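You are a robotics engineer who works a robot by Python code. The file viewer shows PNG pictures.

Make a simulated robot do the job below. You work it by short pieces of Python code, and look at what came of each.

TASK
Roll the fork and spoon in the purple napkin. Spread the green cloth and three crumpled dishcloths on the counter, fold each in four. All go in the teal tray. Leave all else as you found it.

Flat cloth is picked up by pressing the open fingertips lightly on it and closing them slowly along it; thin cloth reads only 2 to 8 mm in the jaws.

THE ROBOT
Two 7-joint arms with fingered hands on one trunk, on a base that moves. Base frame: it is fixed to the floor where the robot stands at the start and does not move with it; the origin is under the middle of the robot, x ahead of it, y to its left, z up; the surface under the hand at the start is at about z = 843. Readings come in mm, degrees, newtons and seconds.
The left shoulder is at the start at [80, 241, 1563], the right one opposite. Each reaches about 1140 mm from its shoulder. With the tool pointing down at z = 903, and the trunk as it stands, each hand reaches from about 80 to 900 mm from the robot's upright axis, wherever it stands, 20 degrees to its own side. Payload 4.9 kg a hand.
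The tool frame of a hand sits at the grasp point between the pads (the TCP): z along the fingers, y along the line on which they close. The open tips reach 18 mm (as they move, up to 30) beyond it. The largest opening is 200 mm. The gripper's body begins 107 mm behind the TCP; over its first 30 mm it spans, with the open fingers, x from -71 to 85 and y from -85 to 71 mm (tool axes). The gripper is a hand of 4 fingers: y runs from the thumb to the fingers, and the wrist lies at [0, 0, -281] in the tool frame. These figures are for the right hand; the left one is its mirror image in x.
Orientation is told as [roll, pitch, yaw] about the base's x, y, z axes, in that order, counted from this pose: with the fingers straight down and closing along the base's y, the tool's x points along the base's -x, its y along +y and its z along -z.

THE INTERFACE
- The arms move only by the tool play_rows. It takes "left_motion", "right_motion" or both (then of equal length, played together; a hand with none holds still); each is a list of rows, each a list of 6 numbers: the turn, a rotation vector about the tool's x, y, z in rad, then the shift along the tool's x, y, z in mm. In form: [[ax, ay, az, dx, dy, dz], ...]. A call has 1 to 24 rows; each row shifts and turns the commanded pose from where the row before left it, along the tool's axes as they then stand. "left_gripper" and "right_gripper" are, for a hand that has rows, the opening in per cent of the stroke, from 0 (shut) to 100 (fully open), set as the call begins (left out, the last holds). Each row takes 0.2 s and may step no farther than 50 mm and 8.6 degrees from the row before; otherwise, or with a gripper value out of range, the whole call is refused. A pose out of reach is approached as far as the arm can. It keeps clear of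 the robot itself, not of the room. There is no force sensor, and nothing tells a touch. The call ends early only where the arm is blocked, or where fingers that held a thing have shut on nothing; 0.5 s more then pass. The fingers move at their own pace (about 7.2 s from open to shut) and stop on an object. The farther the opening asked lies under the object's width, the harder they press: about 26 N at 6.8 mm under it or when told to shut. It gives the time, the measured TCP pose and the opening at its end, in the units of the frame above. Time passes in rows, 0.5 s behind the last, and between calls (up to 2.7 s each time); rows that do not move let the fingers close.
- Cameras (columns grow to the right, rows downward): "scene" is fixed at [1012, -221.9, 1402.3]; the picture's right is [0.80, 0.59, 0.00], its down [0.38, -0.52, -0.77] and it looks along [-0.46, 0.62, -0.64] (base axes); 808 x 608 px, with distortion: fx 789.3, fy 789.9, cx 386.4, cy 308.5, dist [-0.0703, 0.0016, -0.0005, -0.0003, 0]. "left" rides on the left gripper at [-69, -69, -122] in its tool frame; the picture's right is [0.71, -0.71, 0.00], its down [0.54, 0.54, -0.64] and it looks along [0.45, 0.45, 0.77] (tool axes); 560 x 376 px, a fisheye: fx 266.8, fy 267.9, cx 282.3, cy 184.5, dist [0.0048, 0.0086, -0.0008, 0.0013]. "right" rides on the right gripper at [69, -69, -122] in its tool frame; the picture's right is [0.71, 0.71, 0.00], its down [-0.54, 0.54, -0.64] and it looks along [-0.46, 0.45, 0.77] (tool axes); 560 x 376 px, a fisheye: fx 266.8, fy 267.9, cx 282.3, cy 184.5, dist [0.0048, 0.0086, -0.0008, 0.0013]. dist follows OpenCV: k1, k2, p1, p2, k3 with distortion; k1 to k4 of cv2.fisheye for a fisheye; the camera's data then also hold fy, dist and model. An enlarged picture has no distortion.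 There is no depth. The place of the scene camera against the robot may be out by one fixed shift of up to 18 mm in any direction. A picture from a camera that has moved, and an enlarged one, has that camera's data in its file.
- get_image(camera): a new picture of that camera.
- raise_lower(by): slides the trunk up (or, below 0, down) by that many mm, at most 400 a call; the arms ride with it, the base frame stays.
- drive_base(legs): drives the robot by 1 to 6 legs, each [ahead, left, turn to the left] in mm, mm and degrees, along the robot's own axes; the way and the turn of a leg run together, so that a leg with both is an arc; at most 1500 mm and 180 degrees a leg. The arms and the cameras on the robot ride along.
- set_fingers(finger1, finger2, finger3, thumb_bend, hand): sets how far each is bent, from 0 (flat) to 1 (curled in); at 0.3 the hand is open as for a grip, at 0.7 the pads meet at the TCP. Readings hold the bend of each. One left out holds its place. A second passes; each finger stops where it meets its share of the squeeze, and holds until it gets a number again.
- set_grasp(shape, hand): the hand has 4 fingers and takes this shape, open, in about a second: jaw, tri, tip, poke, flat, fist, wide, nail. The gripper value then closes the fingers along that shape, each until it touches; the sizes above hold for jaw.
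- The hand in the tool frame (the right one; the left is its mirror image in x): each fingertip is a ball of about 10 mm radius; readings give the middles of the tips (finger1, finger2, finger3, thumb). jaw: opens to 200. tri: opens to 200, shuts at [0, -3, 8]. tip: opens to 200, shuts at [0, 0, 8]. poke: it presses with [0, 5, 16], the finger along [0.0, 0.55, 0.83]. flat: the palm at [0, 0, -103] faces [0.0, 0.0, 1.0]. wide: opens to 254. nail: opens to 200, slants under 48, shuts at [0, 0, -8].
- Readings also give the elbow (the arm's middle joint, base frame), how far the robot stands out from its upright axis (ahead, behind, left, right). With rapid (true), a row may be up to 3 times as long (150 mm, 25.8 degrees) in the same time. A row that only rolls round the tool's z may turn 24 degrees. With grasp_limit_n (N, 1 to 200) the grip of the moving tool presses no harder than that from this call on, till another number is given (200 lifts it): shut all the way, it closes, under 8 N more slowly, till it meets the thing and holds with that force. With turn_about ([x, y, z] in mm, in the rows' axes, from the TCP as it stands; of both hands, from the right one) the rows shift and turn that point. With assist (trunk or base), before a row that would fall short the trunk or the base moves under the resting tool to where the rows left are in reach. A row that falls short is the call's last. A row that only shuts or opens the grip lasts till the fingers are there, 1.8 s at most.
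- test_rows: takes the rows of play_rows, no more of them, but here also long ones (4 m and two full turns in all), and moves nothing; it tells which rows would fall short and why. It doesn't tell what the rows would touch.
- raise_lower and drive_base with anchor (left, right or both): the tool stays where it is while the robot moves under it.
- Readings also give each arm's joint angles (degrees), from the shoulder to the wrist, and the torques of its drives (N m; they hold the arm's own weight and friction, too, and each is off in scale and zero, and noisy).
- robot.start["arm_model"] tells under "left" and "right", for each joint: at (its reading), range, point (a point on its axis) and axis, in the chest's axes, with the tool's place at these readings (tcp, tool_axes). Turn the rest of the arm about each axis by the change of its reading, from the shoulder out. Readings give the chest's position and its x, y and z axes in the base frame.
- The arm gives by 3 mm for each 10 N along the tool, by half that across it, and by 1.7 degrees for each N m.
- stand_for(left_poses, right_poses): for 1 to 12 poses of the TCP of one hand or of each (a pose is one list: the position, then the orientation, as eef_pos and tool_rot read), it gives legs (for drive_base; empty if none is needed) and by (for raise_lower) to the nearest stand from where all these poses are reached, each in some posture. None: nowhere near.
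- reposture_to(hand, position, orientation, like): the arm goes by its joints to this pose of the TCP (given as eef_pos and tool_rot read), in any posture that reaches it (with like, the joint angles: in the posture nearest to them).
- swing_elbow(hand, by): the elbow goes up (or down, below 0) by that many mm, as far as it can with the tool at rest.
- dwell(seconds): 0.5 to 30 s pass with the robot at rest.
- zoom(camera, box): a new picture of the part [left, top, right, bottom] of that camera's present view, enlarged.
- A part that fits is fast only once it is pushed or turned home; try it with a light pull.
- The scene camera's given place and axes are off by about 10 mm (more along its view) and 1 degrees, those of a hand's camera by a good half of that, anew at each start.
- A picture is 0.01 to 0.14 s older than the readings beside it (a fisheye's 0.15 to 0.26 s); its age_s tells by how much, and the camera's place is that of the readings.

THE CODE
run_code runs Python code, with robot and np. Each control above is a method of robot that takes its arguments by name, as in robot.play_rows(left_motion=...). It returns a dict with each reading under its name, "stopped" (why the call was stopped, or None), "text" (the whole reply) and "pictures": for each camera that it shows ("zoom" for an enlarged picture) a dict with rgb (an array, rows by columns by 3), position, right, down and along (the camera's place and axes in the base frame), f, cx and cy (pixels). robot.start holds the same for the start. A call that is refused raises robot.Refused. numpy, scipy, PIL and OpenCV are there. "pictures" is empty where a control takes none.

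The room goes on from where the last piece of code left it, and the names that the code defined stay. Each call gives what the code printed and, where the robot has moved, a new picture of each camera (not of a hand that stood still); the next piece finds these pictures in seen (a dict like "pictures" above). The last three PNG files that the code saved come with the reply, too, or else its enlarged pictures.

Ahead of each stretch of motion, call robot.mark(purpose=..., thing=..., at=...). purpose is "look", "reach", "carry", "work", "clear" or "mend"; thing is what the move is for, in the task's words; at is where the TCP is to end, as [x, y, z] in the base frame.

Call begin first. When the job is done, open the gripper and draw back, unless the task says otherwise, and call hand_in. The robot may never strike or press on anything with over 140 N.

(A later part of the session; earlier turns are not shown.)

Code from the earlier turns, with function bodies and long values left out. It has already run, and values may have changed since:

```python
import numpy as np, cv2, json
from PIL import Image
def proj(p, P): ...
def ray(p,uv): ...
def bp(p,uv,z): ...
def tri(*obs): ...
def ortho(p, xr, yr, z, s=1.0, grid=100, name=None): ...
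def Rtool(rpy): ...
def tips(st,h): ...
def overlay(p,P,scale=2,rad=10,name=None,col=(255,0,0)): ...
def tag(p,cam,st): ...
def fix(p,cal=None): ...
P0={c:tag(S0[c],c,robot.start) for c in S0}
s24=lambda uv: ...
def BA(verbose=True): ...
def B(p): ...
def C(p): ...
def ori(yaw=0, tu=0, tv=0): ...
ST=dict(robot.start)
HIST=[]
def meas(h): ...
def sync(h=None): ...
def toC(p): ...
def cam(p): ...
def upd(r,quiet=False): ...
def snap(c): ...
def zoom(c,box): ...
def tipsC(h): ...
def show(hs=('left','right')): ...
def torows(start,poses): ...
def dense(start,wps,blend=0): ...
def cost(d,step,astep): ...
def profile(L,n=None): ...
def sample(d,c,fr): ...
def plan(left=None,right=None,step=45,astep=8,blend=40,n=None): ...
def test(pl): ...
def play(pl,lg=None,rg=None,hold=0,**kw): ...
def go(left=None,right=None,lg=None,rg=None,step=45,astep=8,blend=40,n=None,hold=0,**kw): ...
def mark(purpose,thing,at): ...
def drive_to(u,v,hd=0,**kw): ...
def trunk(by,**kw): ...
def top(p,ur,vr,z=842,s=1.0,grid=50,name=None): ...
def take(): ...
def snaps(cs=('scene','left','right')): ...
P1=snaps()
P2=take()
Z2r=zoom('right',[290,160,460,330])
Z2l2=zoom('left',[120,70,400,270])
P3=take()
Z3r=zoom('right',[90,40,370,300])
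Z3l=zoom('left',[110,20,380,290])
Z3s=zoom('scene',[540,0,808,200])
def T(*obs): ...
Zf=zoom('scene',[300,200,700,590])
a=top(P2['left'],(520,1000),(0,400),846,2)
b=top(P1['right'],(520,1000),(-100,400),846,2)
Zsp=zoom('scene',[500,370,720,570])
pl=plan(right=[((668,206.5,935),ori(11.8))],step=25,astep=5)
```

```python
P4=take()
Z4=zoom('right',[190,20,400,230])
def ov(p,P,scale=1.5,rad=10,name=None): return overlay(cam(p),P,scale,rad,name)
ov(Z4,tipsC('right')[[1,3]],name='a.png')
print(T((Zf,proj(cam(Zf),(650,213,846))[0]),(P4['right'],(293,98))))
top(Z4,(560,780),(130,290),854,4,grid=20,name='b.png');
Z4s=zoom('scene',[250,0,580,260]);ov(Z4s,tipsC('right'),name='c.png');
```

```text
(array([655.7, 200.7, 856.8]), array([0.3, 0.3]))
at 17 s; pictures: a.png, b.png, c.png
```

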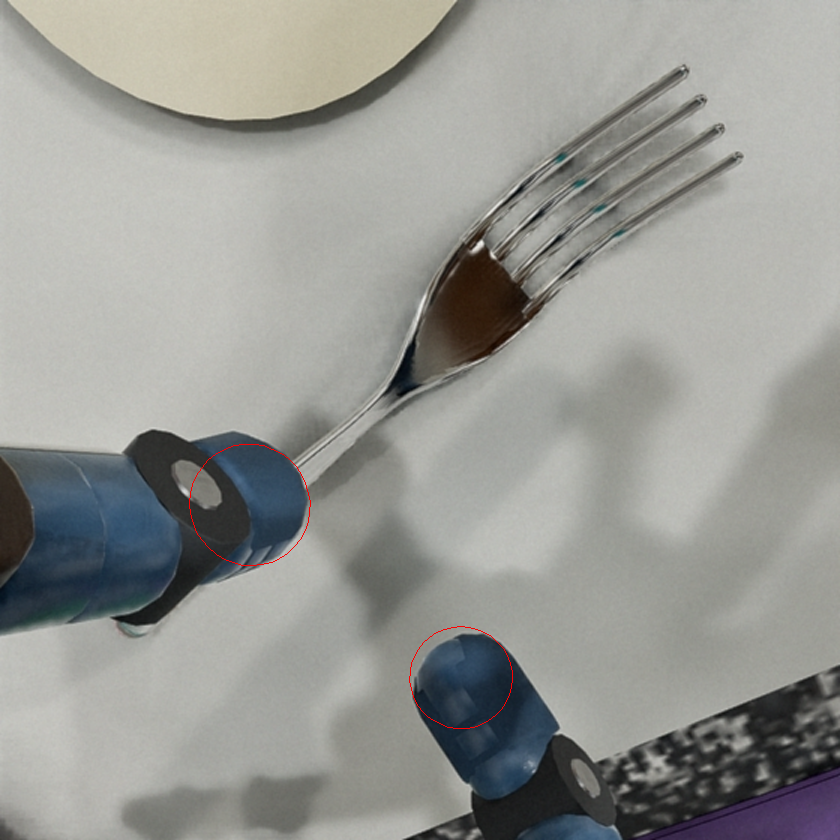

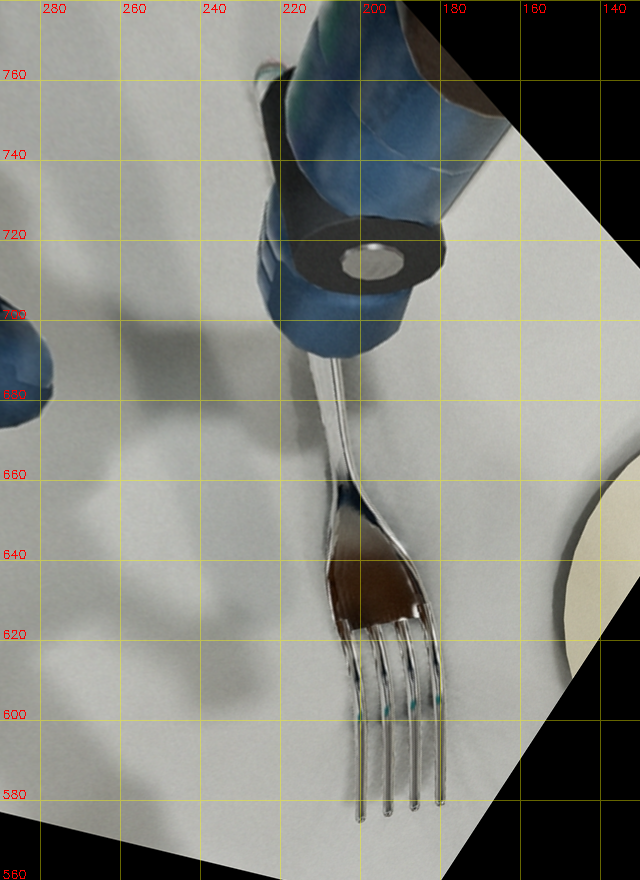

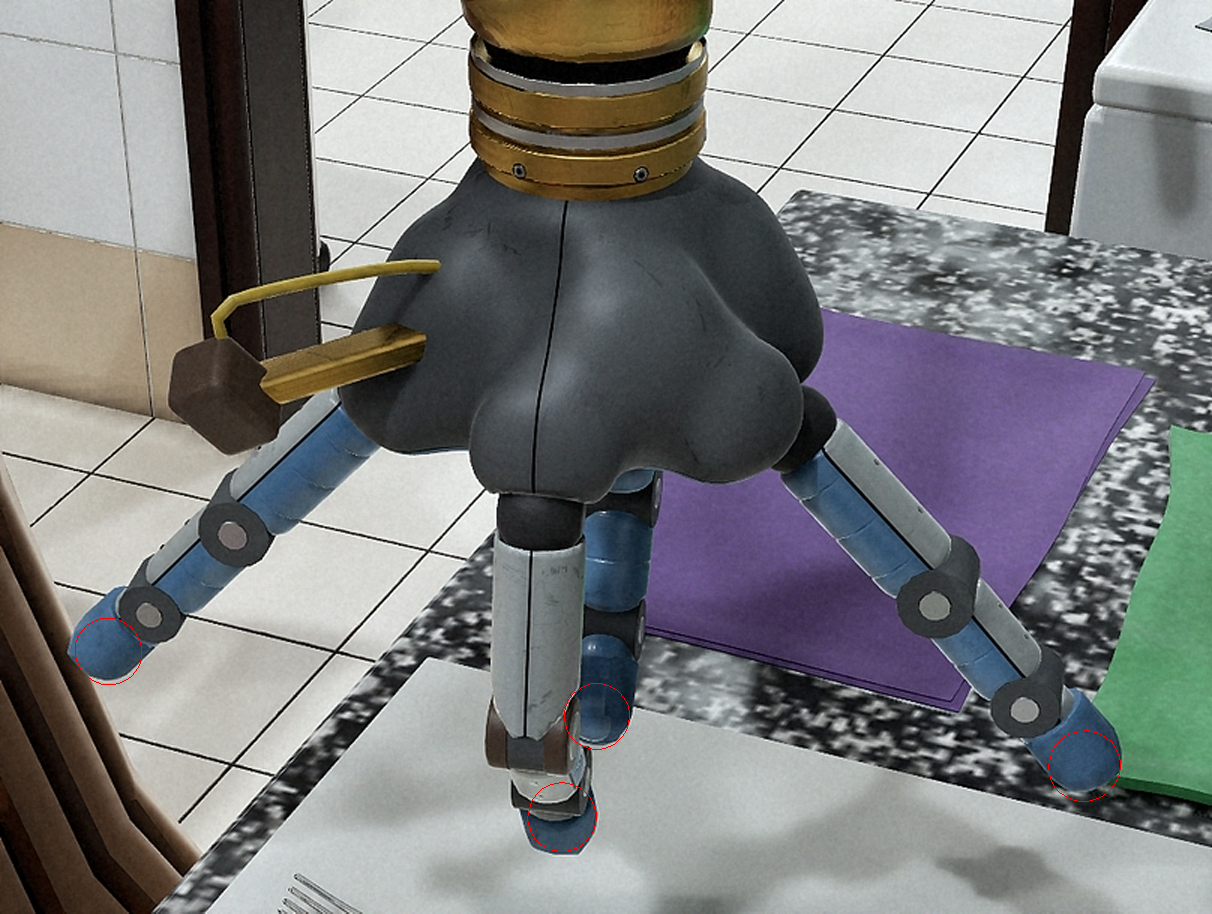

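```python
mark('reach','fork',(676,205.5,865))
go(right=[((675,205.3,865.5),ori(11.8))],step=25,rg=12)
go(right=[((675,205.3,865.5),None)],rg=0,grasp_limit_n=12,hold=1)
show(['right']);print(ST['right_fingertips'],ST['right_bend'])
mark('carry','fork',(610,560,900))
go(right=[((675,205.3,900),None)],step=12)
show(['right']);print(ST['right_fingertips'],ST['right_bend'])
```

```text
right tcp [676.1 206.  866.7] err [1.1 0.7 1.2] 0.1 w 2.5 tip q [72.6, 51.0, -116.4, 96.8, 46.0, -74.3, -62.2] elbow [ 353.  -19. 1287.]
t 20.0 base [145. 535.] -0.2 chest z 1583.0
[[134.8, -0.3, -2.7], [-0.4, 6.5, 5.1], [-134.9, -0.6, -4.3], [-0.3, -7.9, 6.1]] [0.12, 0.72, 0.12, 0.69]
right tcp [676.1 204.9 899.4] err [ 1.1 -0.4 -0.6] 0.1 w 2.0 tip q [73.4, 52.9, -115.2, 101.1, 47.4, -77.4, -60.9] elbow [ 352.  -30. 1299.]
t 21.3 base [145. 535.] -0.2 chest z 1582.9
[[124.8, -0.7, 2.3], [-0.2, 7.2, 5.8], [-125.6, -0.8, 2.2], [0.2, -8.6, 7.3]] [0.2, 0.71, 0.2, 0.69]
at 21 s; pictures: scene, right
```

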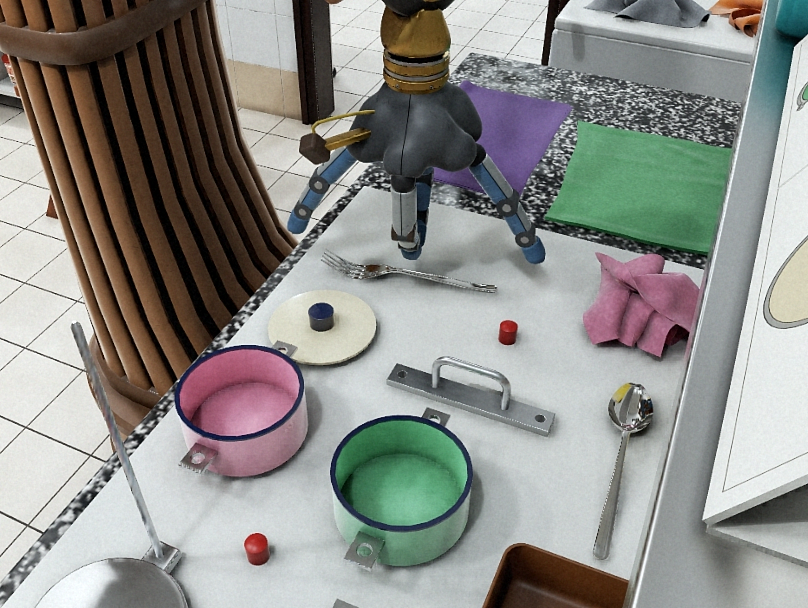

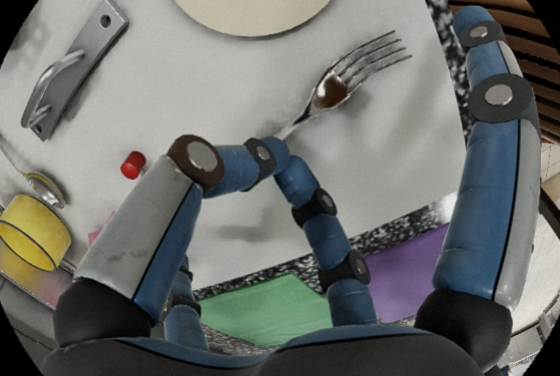

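```python
P5=take();print(HIST[-2][:900])
Z5=zoom('right',[220,20,430,230]);Z5s=zoom('scene',[340,220,480,320])
ov(Z5,tipsC('right')[[1,3]],name='a.png');ov(Z5s,tipsC('right')[[1,3]],name='b.png')
a=top(Z5,(560,780),(150,260),854,4,grid=20);b=top(Z5s,(560,780),(150,260),854,4,grid=20);c=top(Z2l2,(560,780),(150,260),854,4,grid=20)
Image.fromarray(np.hstack([a,b,c])).save('c.png')
```

```text
time_s: 20.0
left_eef_pos: [405.6, 1001.7, 1042.4]
left_tool_rot: [9.7, -3.0, -47.8]
left_width: 200.0
left_shape: jaw
left_bend: [0.3, 0.3, 0.3, 0.3]
left_fingertips: [[-110.1, 0.6, 7.5], [-0.1, 109.9, 6.8], [110.6, 0.4, 7.7], [0.0, -109.9, 8.6]]
left_joint angles: [15.1, -7.3, 2.4, 129.6, 1.3, -112.0, 13.4]
left_joint torques: [-0.01, 11.57, -0.51, 11.41, -0.07, 0.4, 0.01]
left_elbow: [35.0, 798.0, 1134.0]
right_eef_pos: [615.5, 347.5, 866.7]
right_tool_rot: [-0.1, -0.1, 24.3]
right_width: 2.5
right_shape: tip
right_bend: [0.12, 0.72, 0.12, 0.69]
right_fingertips: [[134.8, -0.3, -2.7], [-0.4, 6.5, 5.1], [-134.9, -0.6, -4.3], [-0.3, -7.9, 6.1]]
right_joint angles: [72.6, 51.0, -116.4, 96.8, 46.0, -74.3, -62.2]
right_joint torques: [0.54, 20.11, 9.08, 6.52, 0.25, -0.31, -0.08]
right_elbow: [349.0, 58.0, 1287.0]
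right joints allow a turn about the tool's z of: [280.0, -140.0]
trunk travel
at 21 s; pictures: a.png, b.png, c.png
```

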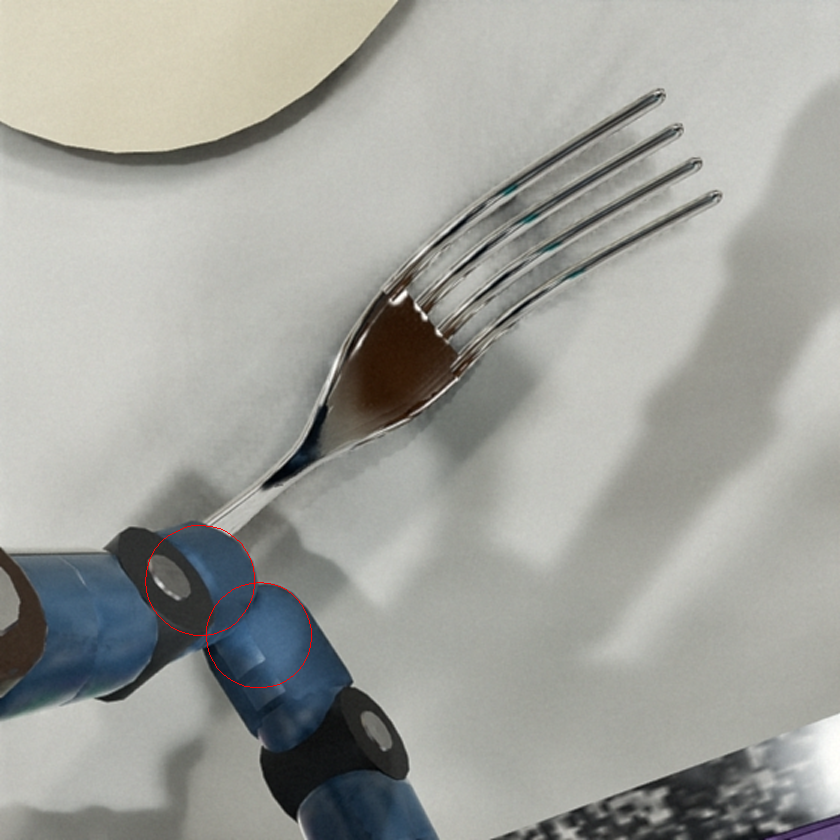

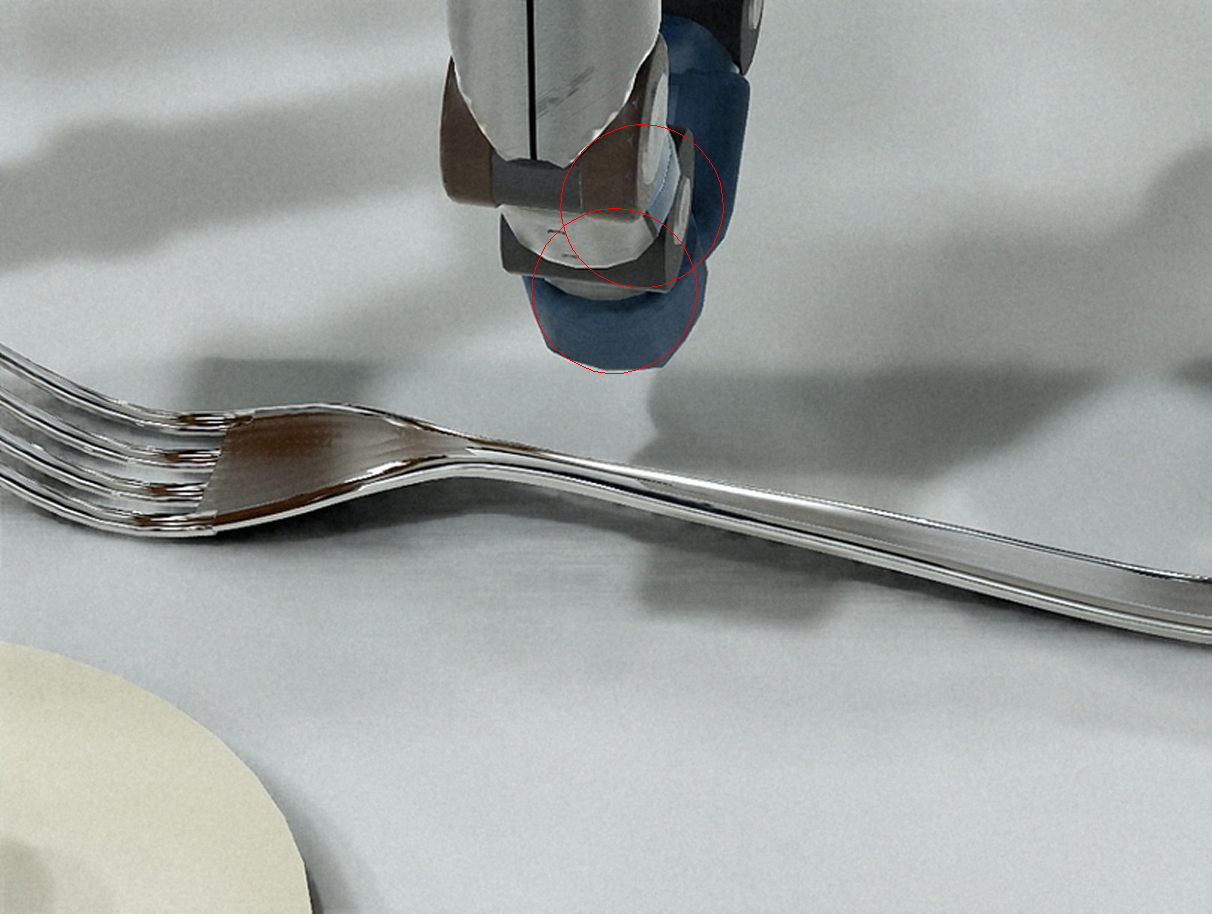

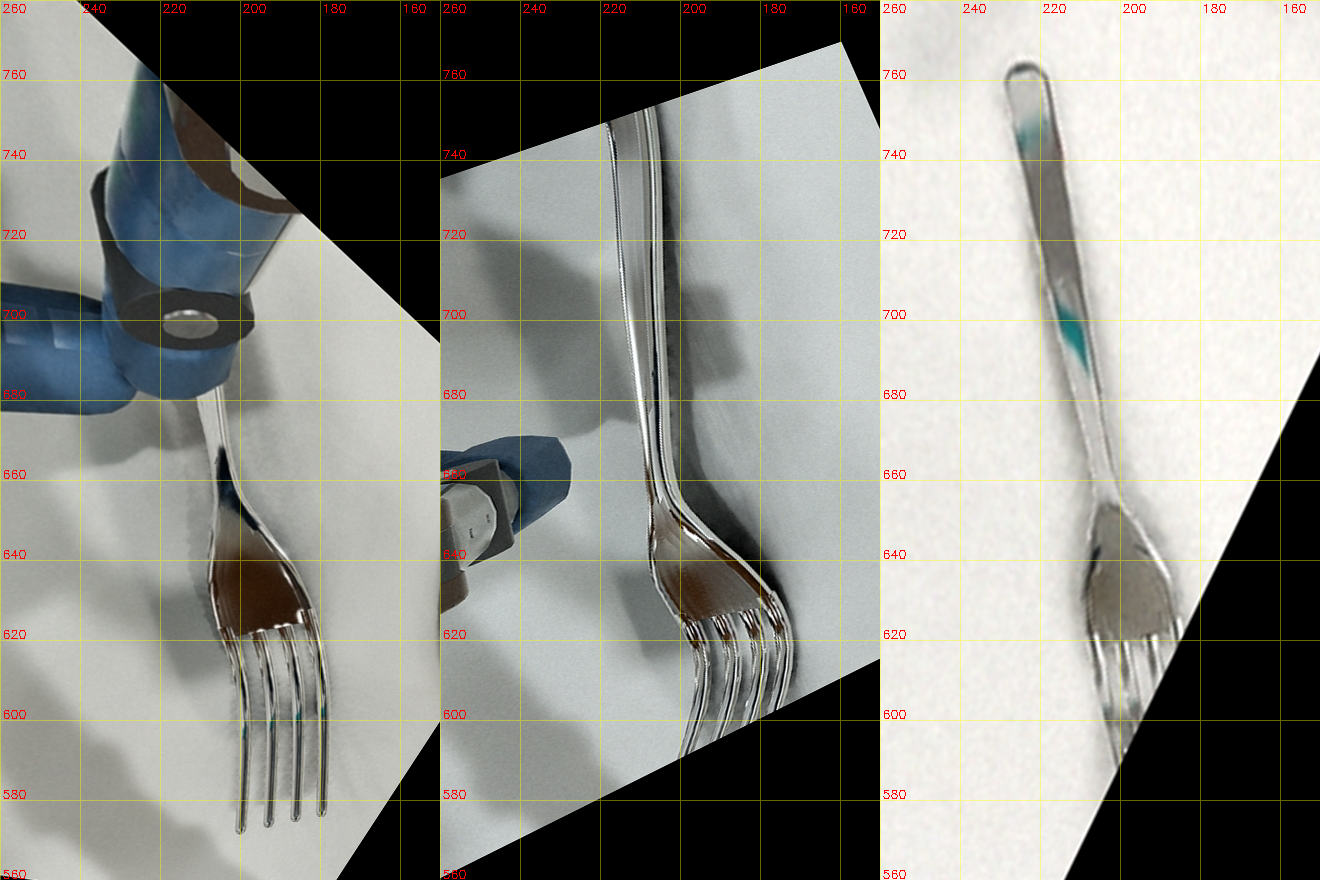

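```python
mark('mend','fork',(677,207,860))
go(right=[((677,207.3,875),None),((677,207.3,860.5),None)],step=8,rg=11,blend=0)
show(['right']);print(ST['right_fingertips'],ST['right_bend'])
go(right=[((677,207.3,860.5),None)],rg=0,grasp_limit_n=10)
show(['right']);print(ST['right_fingertips'],ST['right_bend'])
```

```text
right tcp [677.9 207.2 862.2] err [ 0.9 -0.1  1.7] 0.2 w 23.0 tip q [72.0, 50.7, -116.2, 95.8, 45.9, -74.0, -62.2] elbow [ 356.  -15. 1286.]
t 22.8 base [145. 535.] -0.2 chest z 1583.1
[[146.6, -0.4, -12.5], [0.0, 19.4, 7.9], [-146.1, -0.3, -13.6], [-0.5, -21.1, 8.1]] [0.0, 0.66, 0.0, 0.65]
right tcp [678.1 210.1 863.1] err [1.1 2.8 2.6] 0.3 w 1.2 tip q [72.1, 50.6, -116.1, 96.0, 46.3, -73.8, -62.5] elbow [ 356.  -15. 1285.]
t 24.7 base [145. 535.] -0.2 chest z 1582.9
[[130.8, 0.3, -0.9], [1.2, 13.4, 9.1], [-131.6, 0.3, -2.8], [-0.6, -7.1, 7.4]] [0.15, 0.68, 0.15, 0.7]
at 25 s; pictures: scene, right
```

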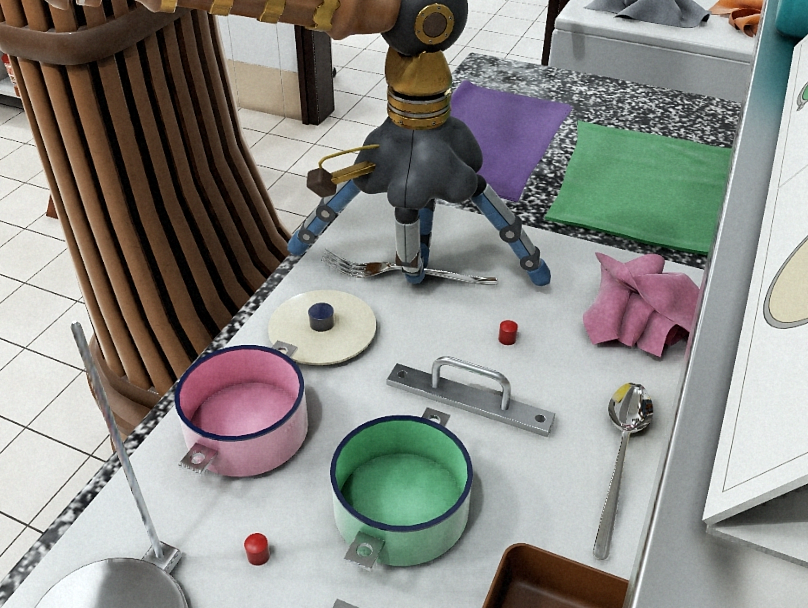

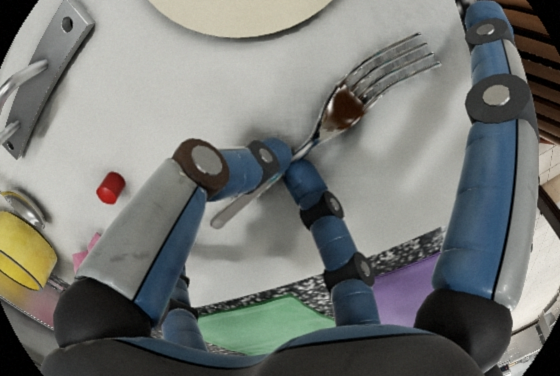

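```python
mark('carry','fork',(610,560,880))
go(right=[((677,208,895),None)],step=8)
show(['right']);print(ST['right_fingertips'],ST['right_bend'])
Z6=zoom('right',[190,20,450,280]);Z6s=zoom('scene',[300,170,520,320])
```

```text
right tcp [678.  207.6 894.5] err [ 1.  -0.4 -0.5] 0.1 w 2.0 tip q [72.9, 52.5, -115.2, 100.3, 47.1, -77.0, -61.0] elbow [ 355.  -26. 1297.]
t 26.4 base [145. 535.] -0.2 chest z 1582.9
[[121.9, -0.4, 2.6], [-0.2, 9.0, 7.2], [-122.4, 0.0, 2.9], [-0.6, -7.1, 7.4]] [0.22, 0.7, 0.22, 0.71]
at 26 s; pictures: scene, right, 052_zoom.png, 053_zoom.png
```

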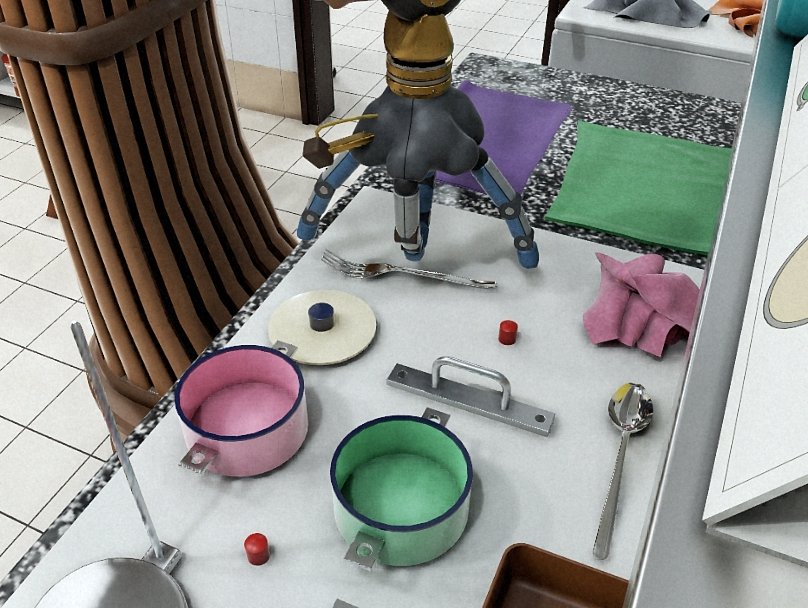

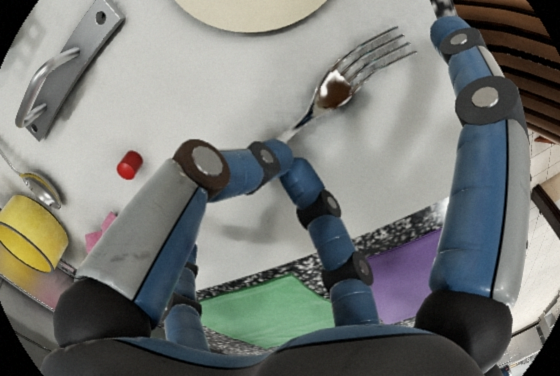

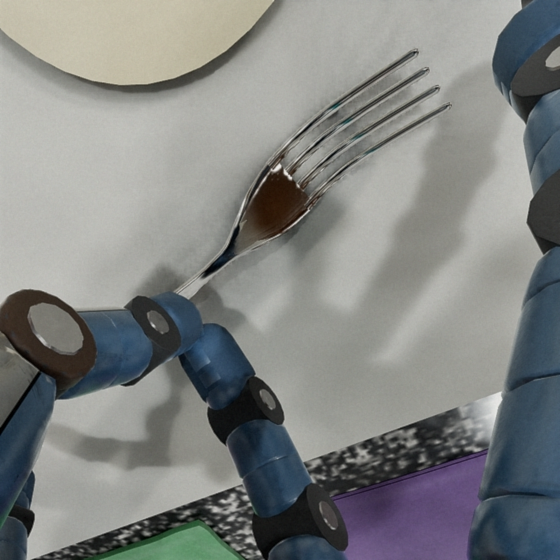

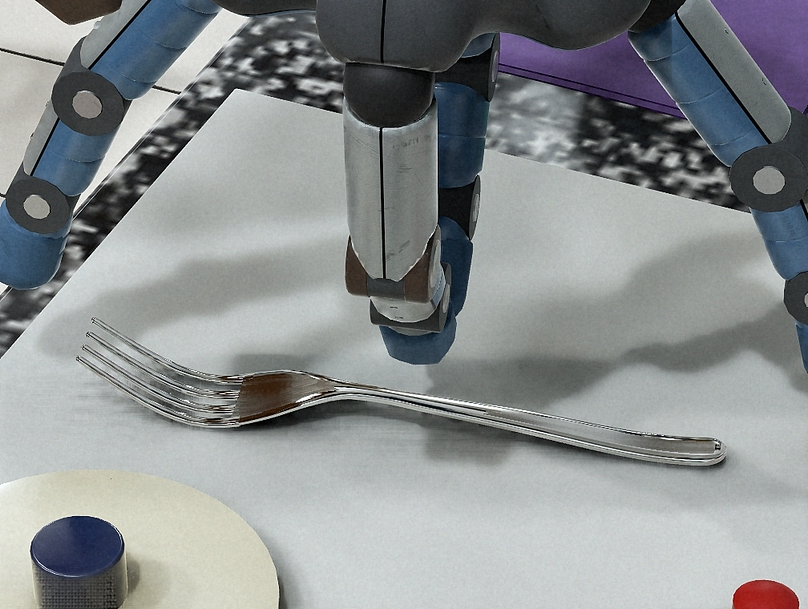

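```python
a=top(Z6,(560,780),(150,260),854,4,grid=20);b=top(Z6s,(560,780),(150,260),854,4,grid=20)
Image.fromarray(np.hstack([a,b])).save('c.png')
mark('mend','fork',(672,207,860))
upd(robot.set_grasp(shape='nail',hand='right'));print(ST['right_fingertips'],ST['right_bend'],ST['right_width'])
go(right=[((672,207,880),None)],rg=9,n=22)
for i in range(2):
    if ST['right_width']>22: go(right=[((672,207,880),None)],rg=9)
    show(['right']);print(ST['right_fingertips'],ST['right_bend'])
```

```text
[[143.7, 0.0, -9.7], [0.4, 106.8, 10.2], [-141.8, 0.3, -9.1], [-0.7, -105.4, 9.9]] [0.0, 0.31, 0.0, 0.32] 189.0
right tcp [673.9 206.7 879.6] err [ 1.9 -0.3 -0.4] 0.1 w 17.5 nail q [73.2, 51.7, -116.2, 98.9, 46.3, -75.7, -61.4] elbow [ 351.  -24. 1292.]
t 35.3 base [145. 535.] -0.2 chest z 1582.9
[[146.0, 0.5, -12.8], [0.1, 18.0, -8.4], [-147.0, 0.1, -13.4], [0.3, -18.7, -8.1]] [0.0, 0.72, 0.0, 0.61]
right tcp [673.9 206.7 879.6] err [ 1.9 -0.3 -0.4] 0.1 w 17.5 nail q [73.2, 51.7, -116.2, 98.9, 46.3, -75.7, -61.4] elbow [ 351.  -24. 1292.]
t 35.3 base [145. 535.] -0.2 chest z 1582.9
[[146.0, 0.5, -12.8], [0.1, 18.0, -8.4], [-147.0, 0.1, -13.4], [0.3, -18.7, -8.1]] [0.0, 0.72, 0.0, 0.61]
at 35 s; pictures: scene, right, c.png
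```

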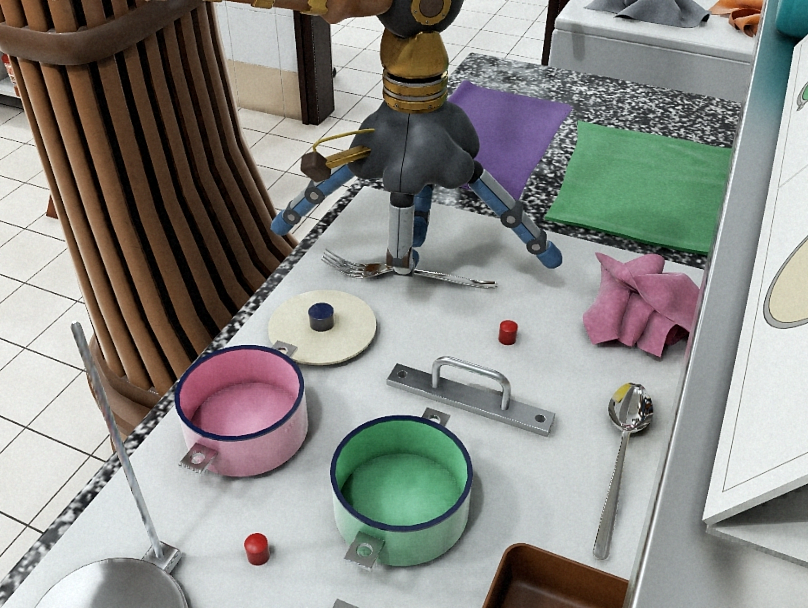

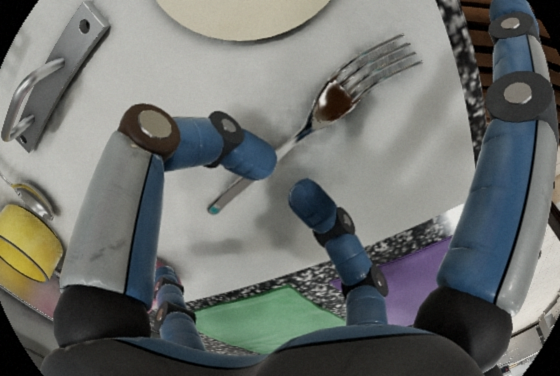

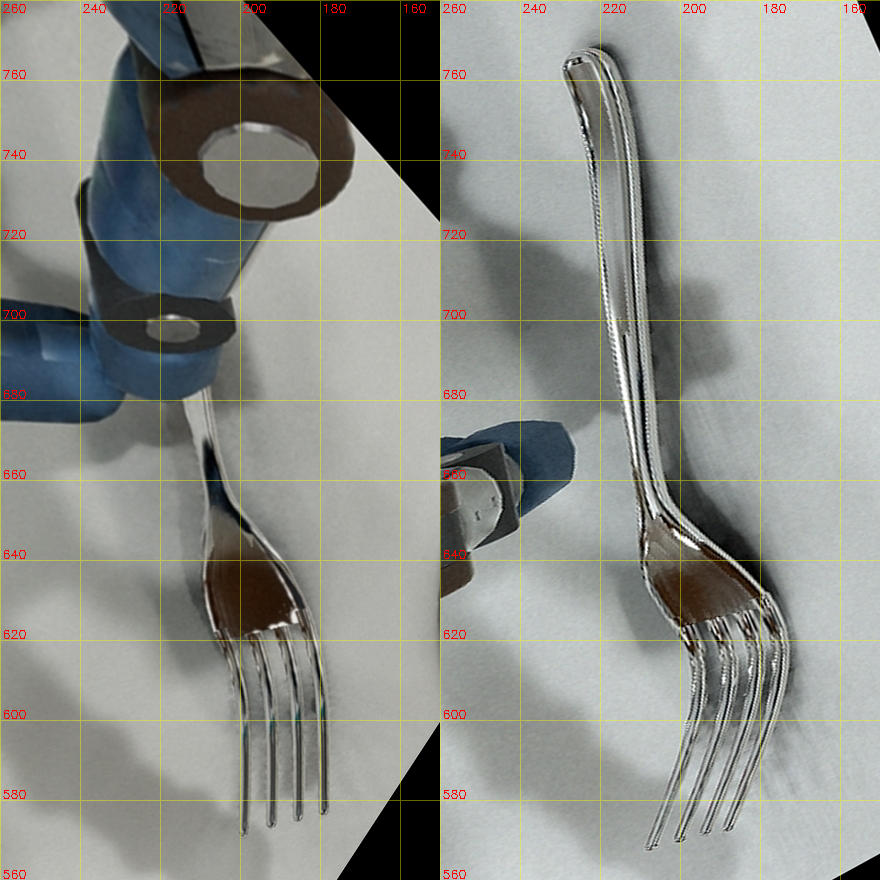

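```python
Z7=zoom('right',[200,90,380,270]);ov(Z7,tipsC('right')[[1,3]],name='a.png')
Z7s=zoom('scene',[350,200,470,300]);ov(Z7s,tipsC('right')[[1,3]],name='b.png');
```

```text
at 35 s; pictures: a.png, b.png
```

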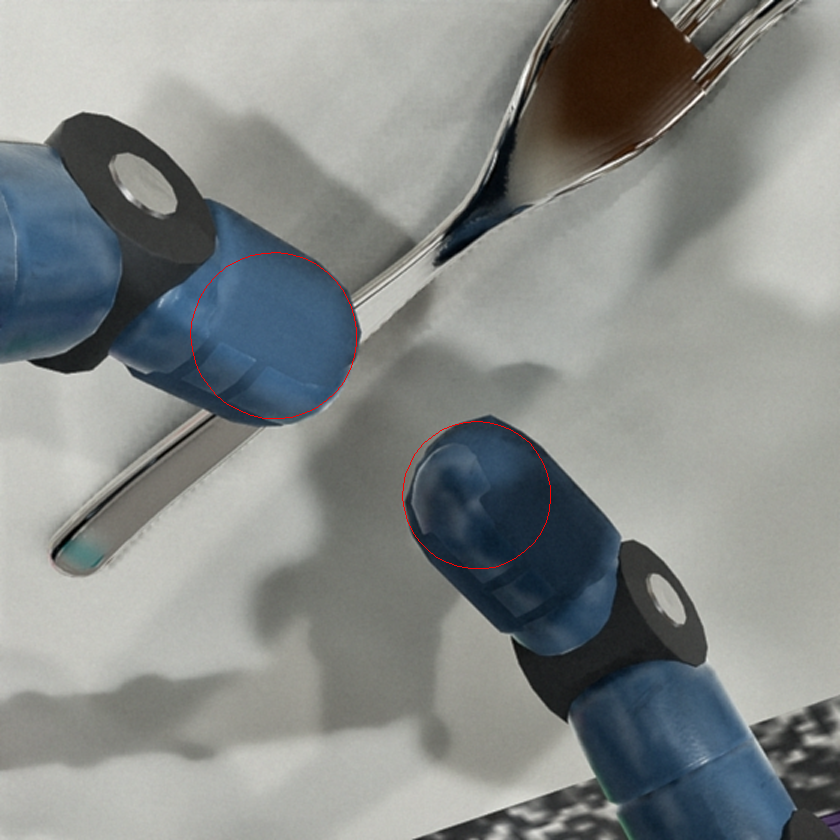

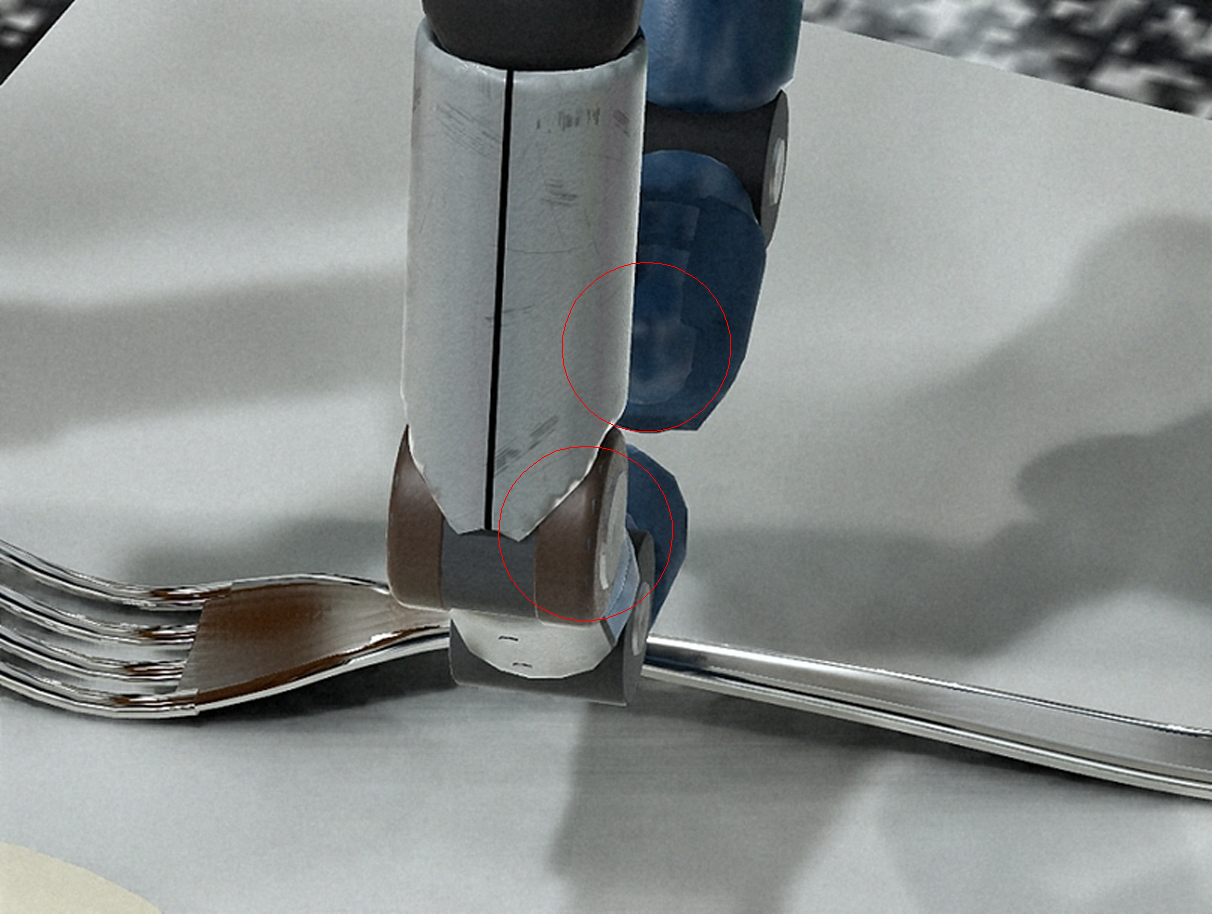

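```python
go(right=[((671,209.7,856),ori(12.5)),((671,209.7,845.5),None)],step=8,blend=0)
show(['right']);print(ST['right_fingertips'],ST['right_bend'])
go(right=[((671,209.7,845.5),None)],rg=0,grasp_limit_n=5)
show(['right']);print(ST['right_fingertips'],ST['right_bend'])
mark('carry','fork',(610,560,870))
go(right=[((671,209.7,877),None)],step=8)
show(['right']);print(ST['right_fingertips'],ST['right_bend'])
Z6=zoom('right',[190,20,450,280]);Z6s=zoom('scene',[300,170,520,320])
```

```text
right tcp [673.  209.5 844.8] err [ 2.  -0.2 -0.7] 0.1 w 17.5 nail q [72.1, 49.7, -117.3, 94.3, 45.2, -72.4, -63.0] elbow [ 354.  -11. 1279.]
t 36.9 base [145. 535.] -0.2 chest z 1582.9
[[146.0, 0.5, -12.8], [0.1, 18.0, -8.4], [-147.0, 0.1, -13.4], [0.3, -18.7, -8.1]] [0.0, 0.72, 0.0, 0.61]
right tcp [673.4 209.5 845. ] err [ 2.4 -0.2 -0.5] 0.2 w 2.8 nail q [72.1, 49.7, -117.4, 94.4, 45.1, -72.4, -63.0] elbow [ 354.  -11. 1279.]
t 38.2 base [145. 535.] -0.2 chest z 1582.9
[[136.9, 0.3, -5.8], [-0.4, 12.4, -8.2], [-137.9, 0.3, -6.8], [-0.3, -10.6, -8.6]] [0.11, 0.74, 0.11, 0.64]
right tcp [673.5 209.4 876.4] err [ 2.5 -0.3 -0.6] 0.1 w 2.5 nail q [72.9, 51.5, -116.4, 98.6, 46.3, -75.3, -61.8] elbow [ 353.  -22. 1290.]
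t 39.7 base [145. 535.] -0.2 chest z 1582.9
[[121.0, -0.1, 2.9], [0.3, 11.5, -7.9], [-121.2, 0.4, 4.8], [-0.3, -10.6, -8.6]] [0.22, 0.74, 0.23, 0.64]
at 40 s; pictures: scene, right, 063_zoom.png, 064_zoom.png
```

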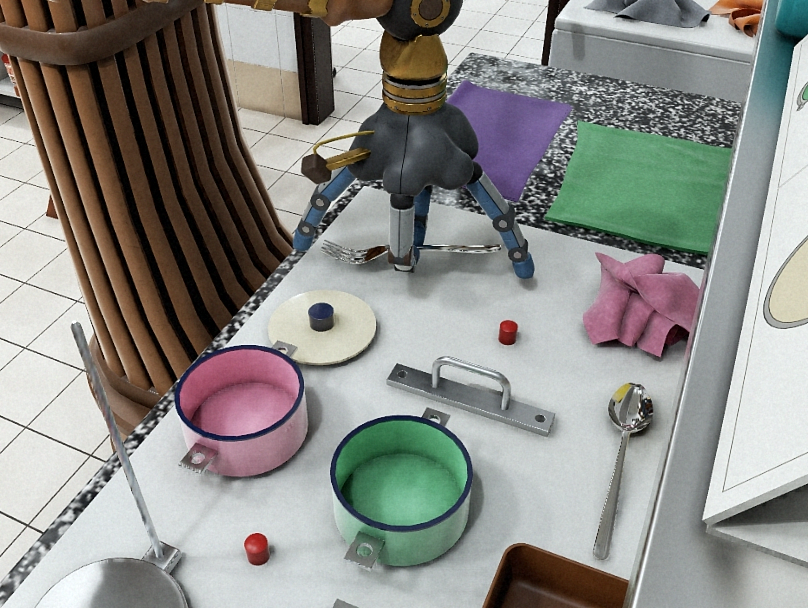

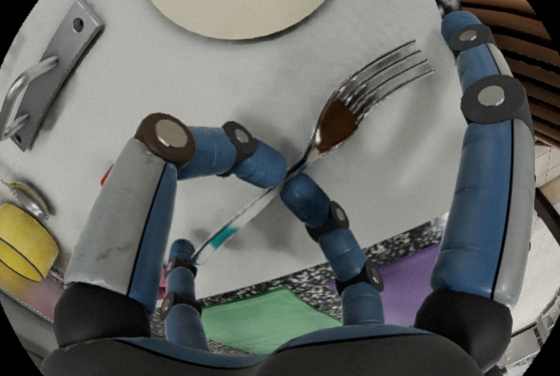

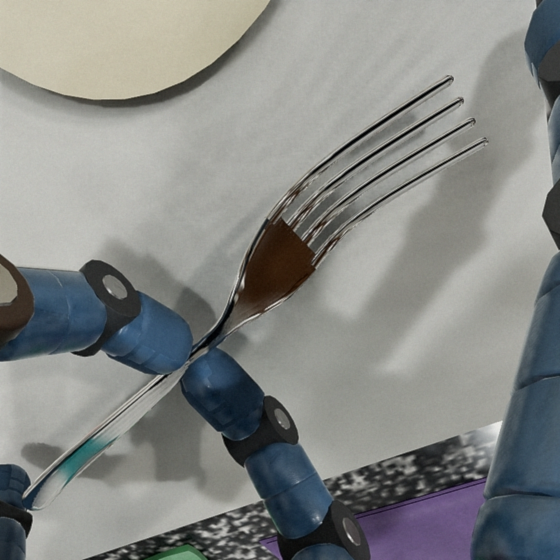

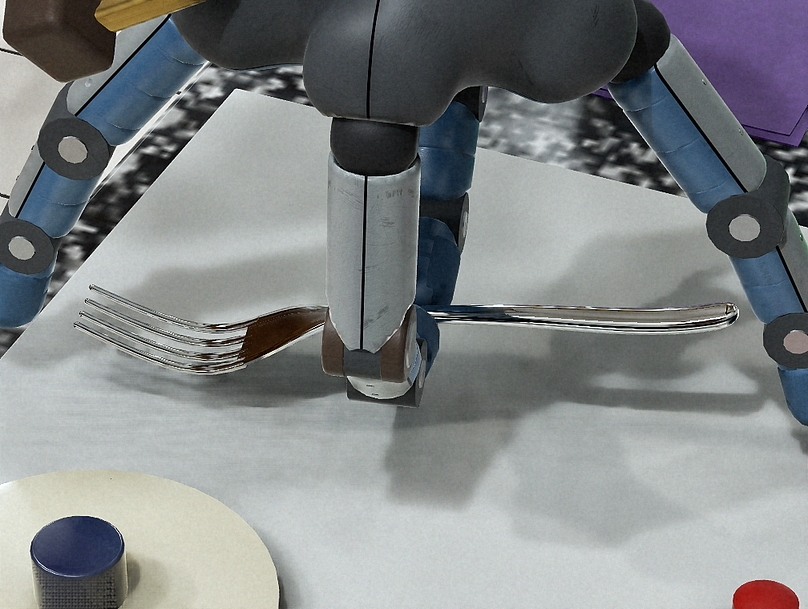

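```python
mark('carry','fork',(622,556,852))
pl=plan(right=[((668,230,905),ori(5)),((622,545,905),ori(-88)),((622,556,880),ori(-90))],step=28,astep=6,blend=50)
print(len(pl['right']));test(pl)
play(pl);show(['right']);print(ST['right_fingertips'],ST['right_bend'])
```

```text
19
every row is in reach
right fingertips at the last pose, as now bent (base frame): [[462.0, 795.0, 876.0], [499.0, 680.0, 887.0], [515.0, 559.0, 875.0], [478.0, 675.0, 887.0]]
right tcp [624.5 555.5 879.5] err [ 2.5 -0.5 -0.5] 0.2 w 2.5 nail q [35.7, 11.4, -79.4, 95.8, 11.3, -97.5, 44.5] elbow [ 322.  268. 1146.]
t 44.5 base [145. 535.] -0.2 chest z 1582.7
[[121.0, -0.1, 2.9], [0.3, 11.5, -7.9], [-121.2, 0.4, 4.8], [-0.3, -10.6, -8.6]] [0.23, 0.74, 0.23, 0.64]
at 45 s; pictures: scene, right
```

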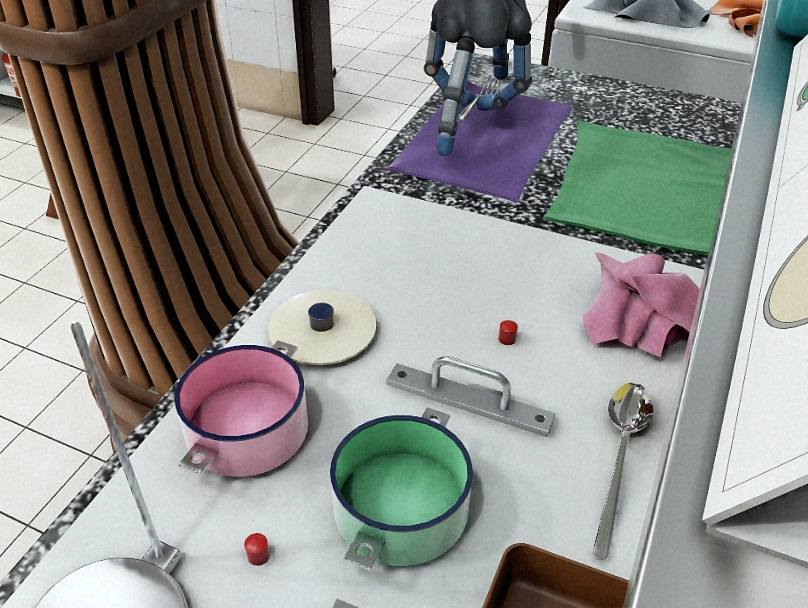

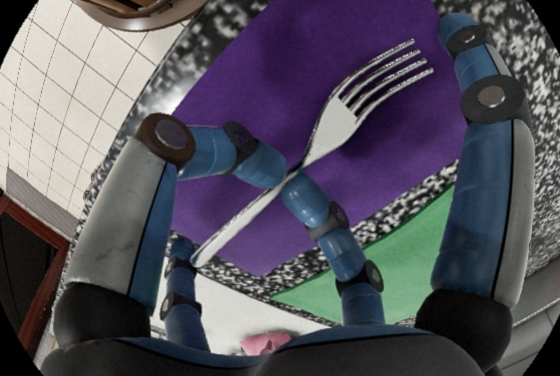

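```python
P8=take()
go(right=[((620,556,856.5),None)],step=10)
mark('clear','fork',(620,556,900))
go(right=[((620,556,856),None)],rg=14)
show(['right']);print(ST['right_fingertips'],ST['right_bend'])
go(right=[((620,556,915),None)],step=20)
P9=snaps(('scene','right'))
Zs=zoom('scene',[380,50,600,215])
a=top(P9['right'],(520,800),(380,760),843,2.5,grid=20);b=top(Zs,(520,800),(380,760),843,2.5,grid=20)
Image.fromarray(np.vstack([a,b])).save('a.png')
a=top(Zsp,(880,1000),(-100,200),855,4,grid=20);b=top(P1['right'],(880,1000),(-100,200),855,4,grid=20);c=top(P0['right'],(880,1000),(-100,200),855,4,grid=20)
Image.fromarray(np.vstack([a,b,c])).save('b.png')
```

```text
right tcp [622.1 556.  855.6] err [ 2.1  0.  -0.4] 0.2 w 26.8 nail q [36.4, 11.1, -80.6, 92.8, 10.9, -94.3, 44.4] elbow [ 318.  270. 1145.]
t 47.3 base [145. 535.] -0.2 chest z 1582.9
[[143.1, 0.7, -10.5], [-0.2, 24.0, -8.0], [-144.7, 0.5, -11.6], [0.5, -23.1, -8.1]] [0.0, 0.7, 0.0, 0.6]
at 49 s; pictures: scene, right, a.png, b.png
```

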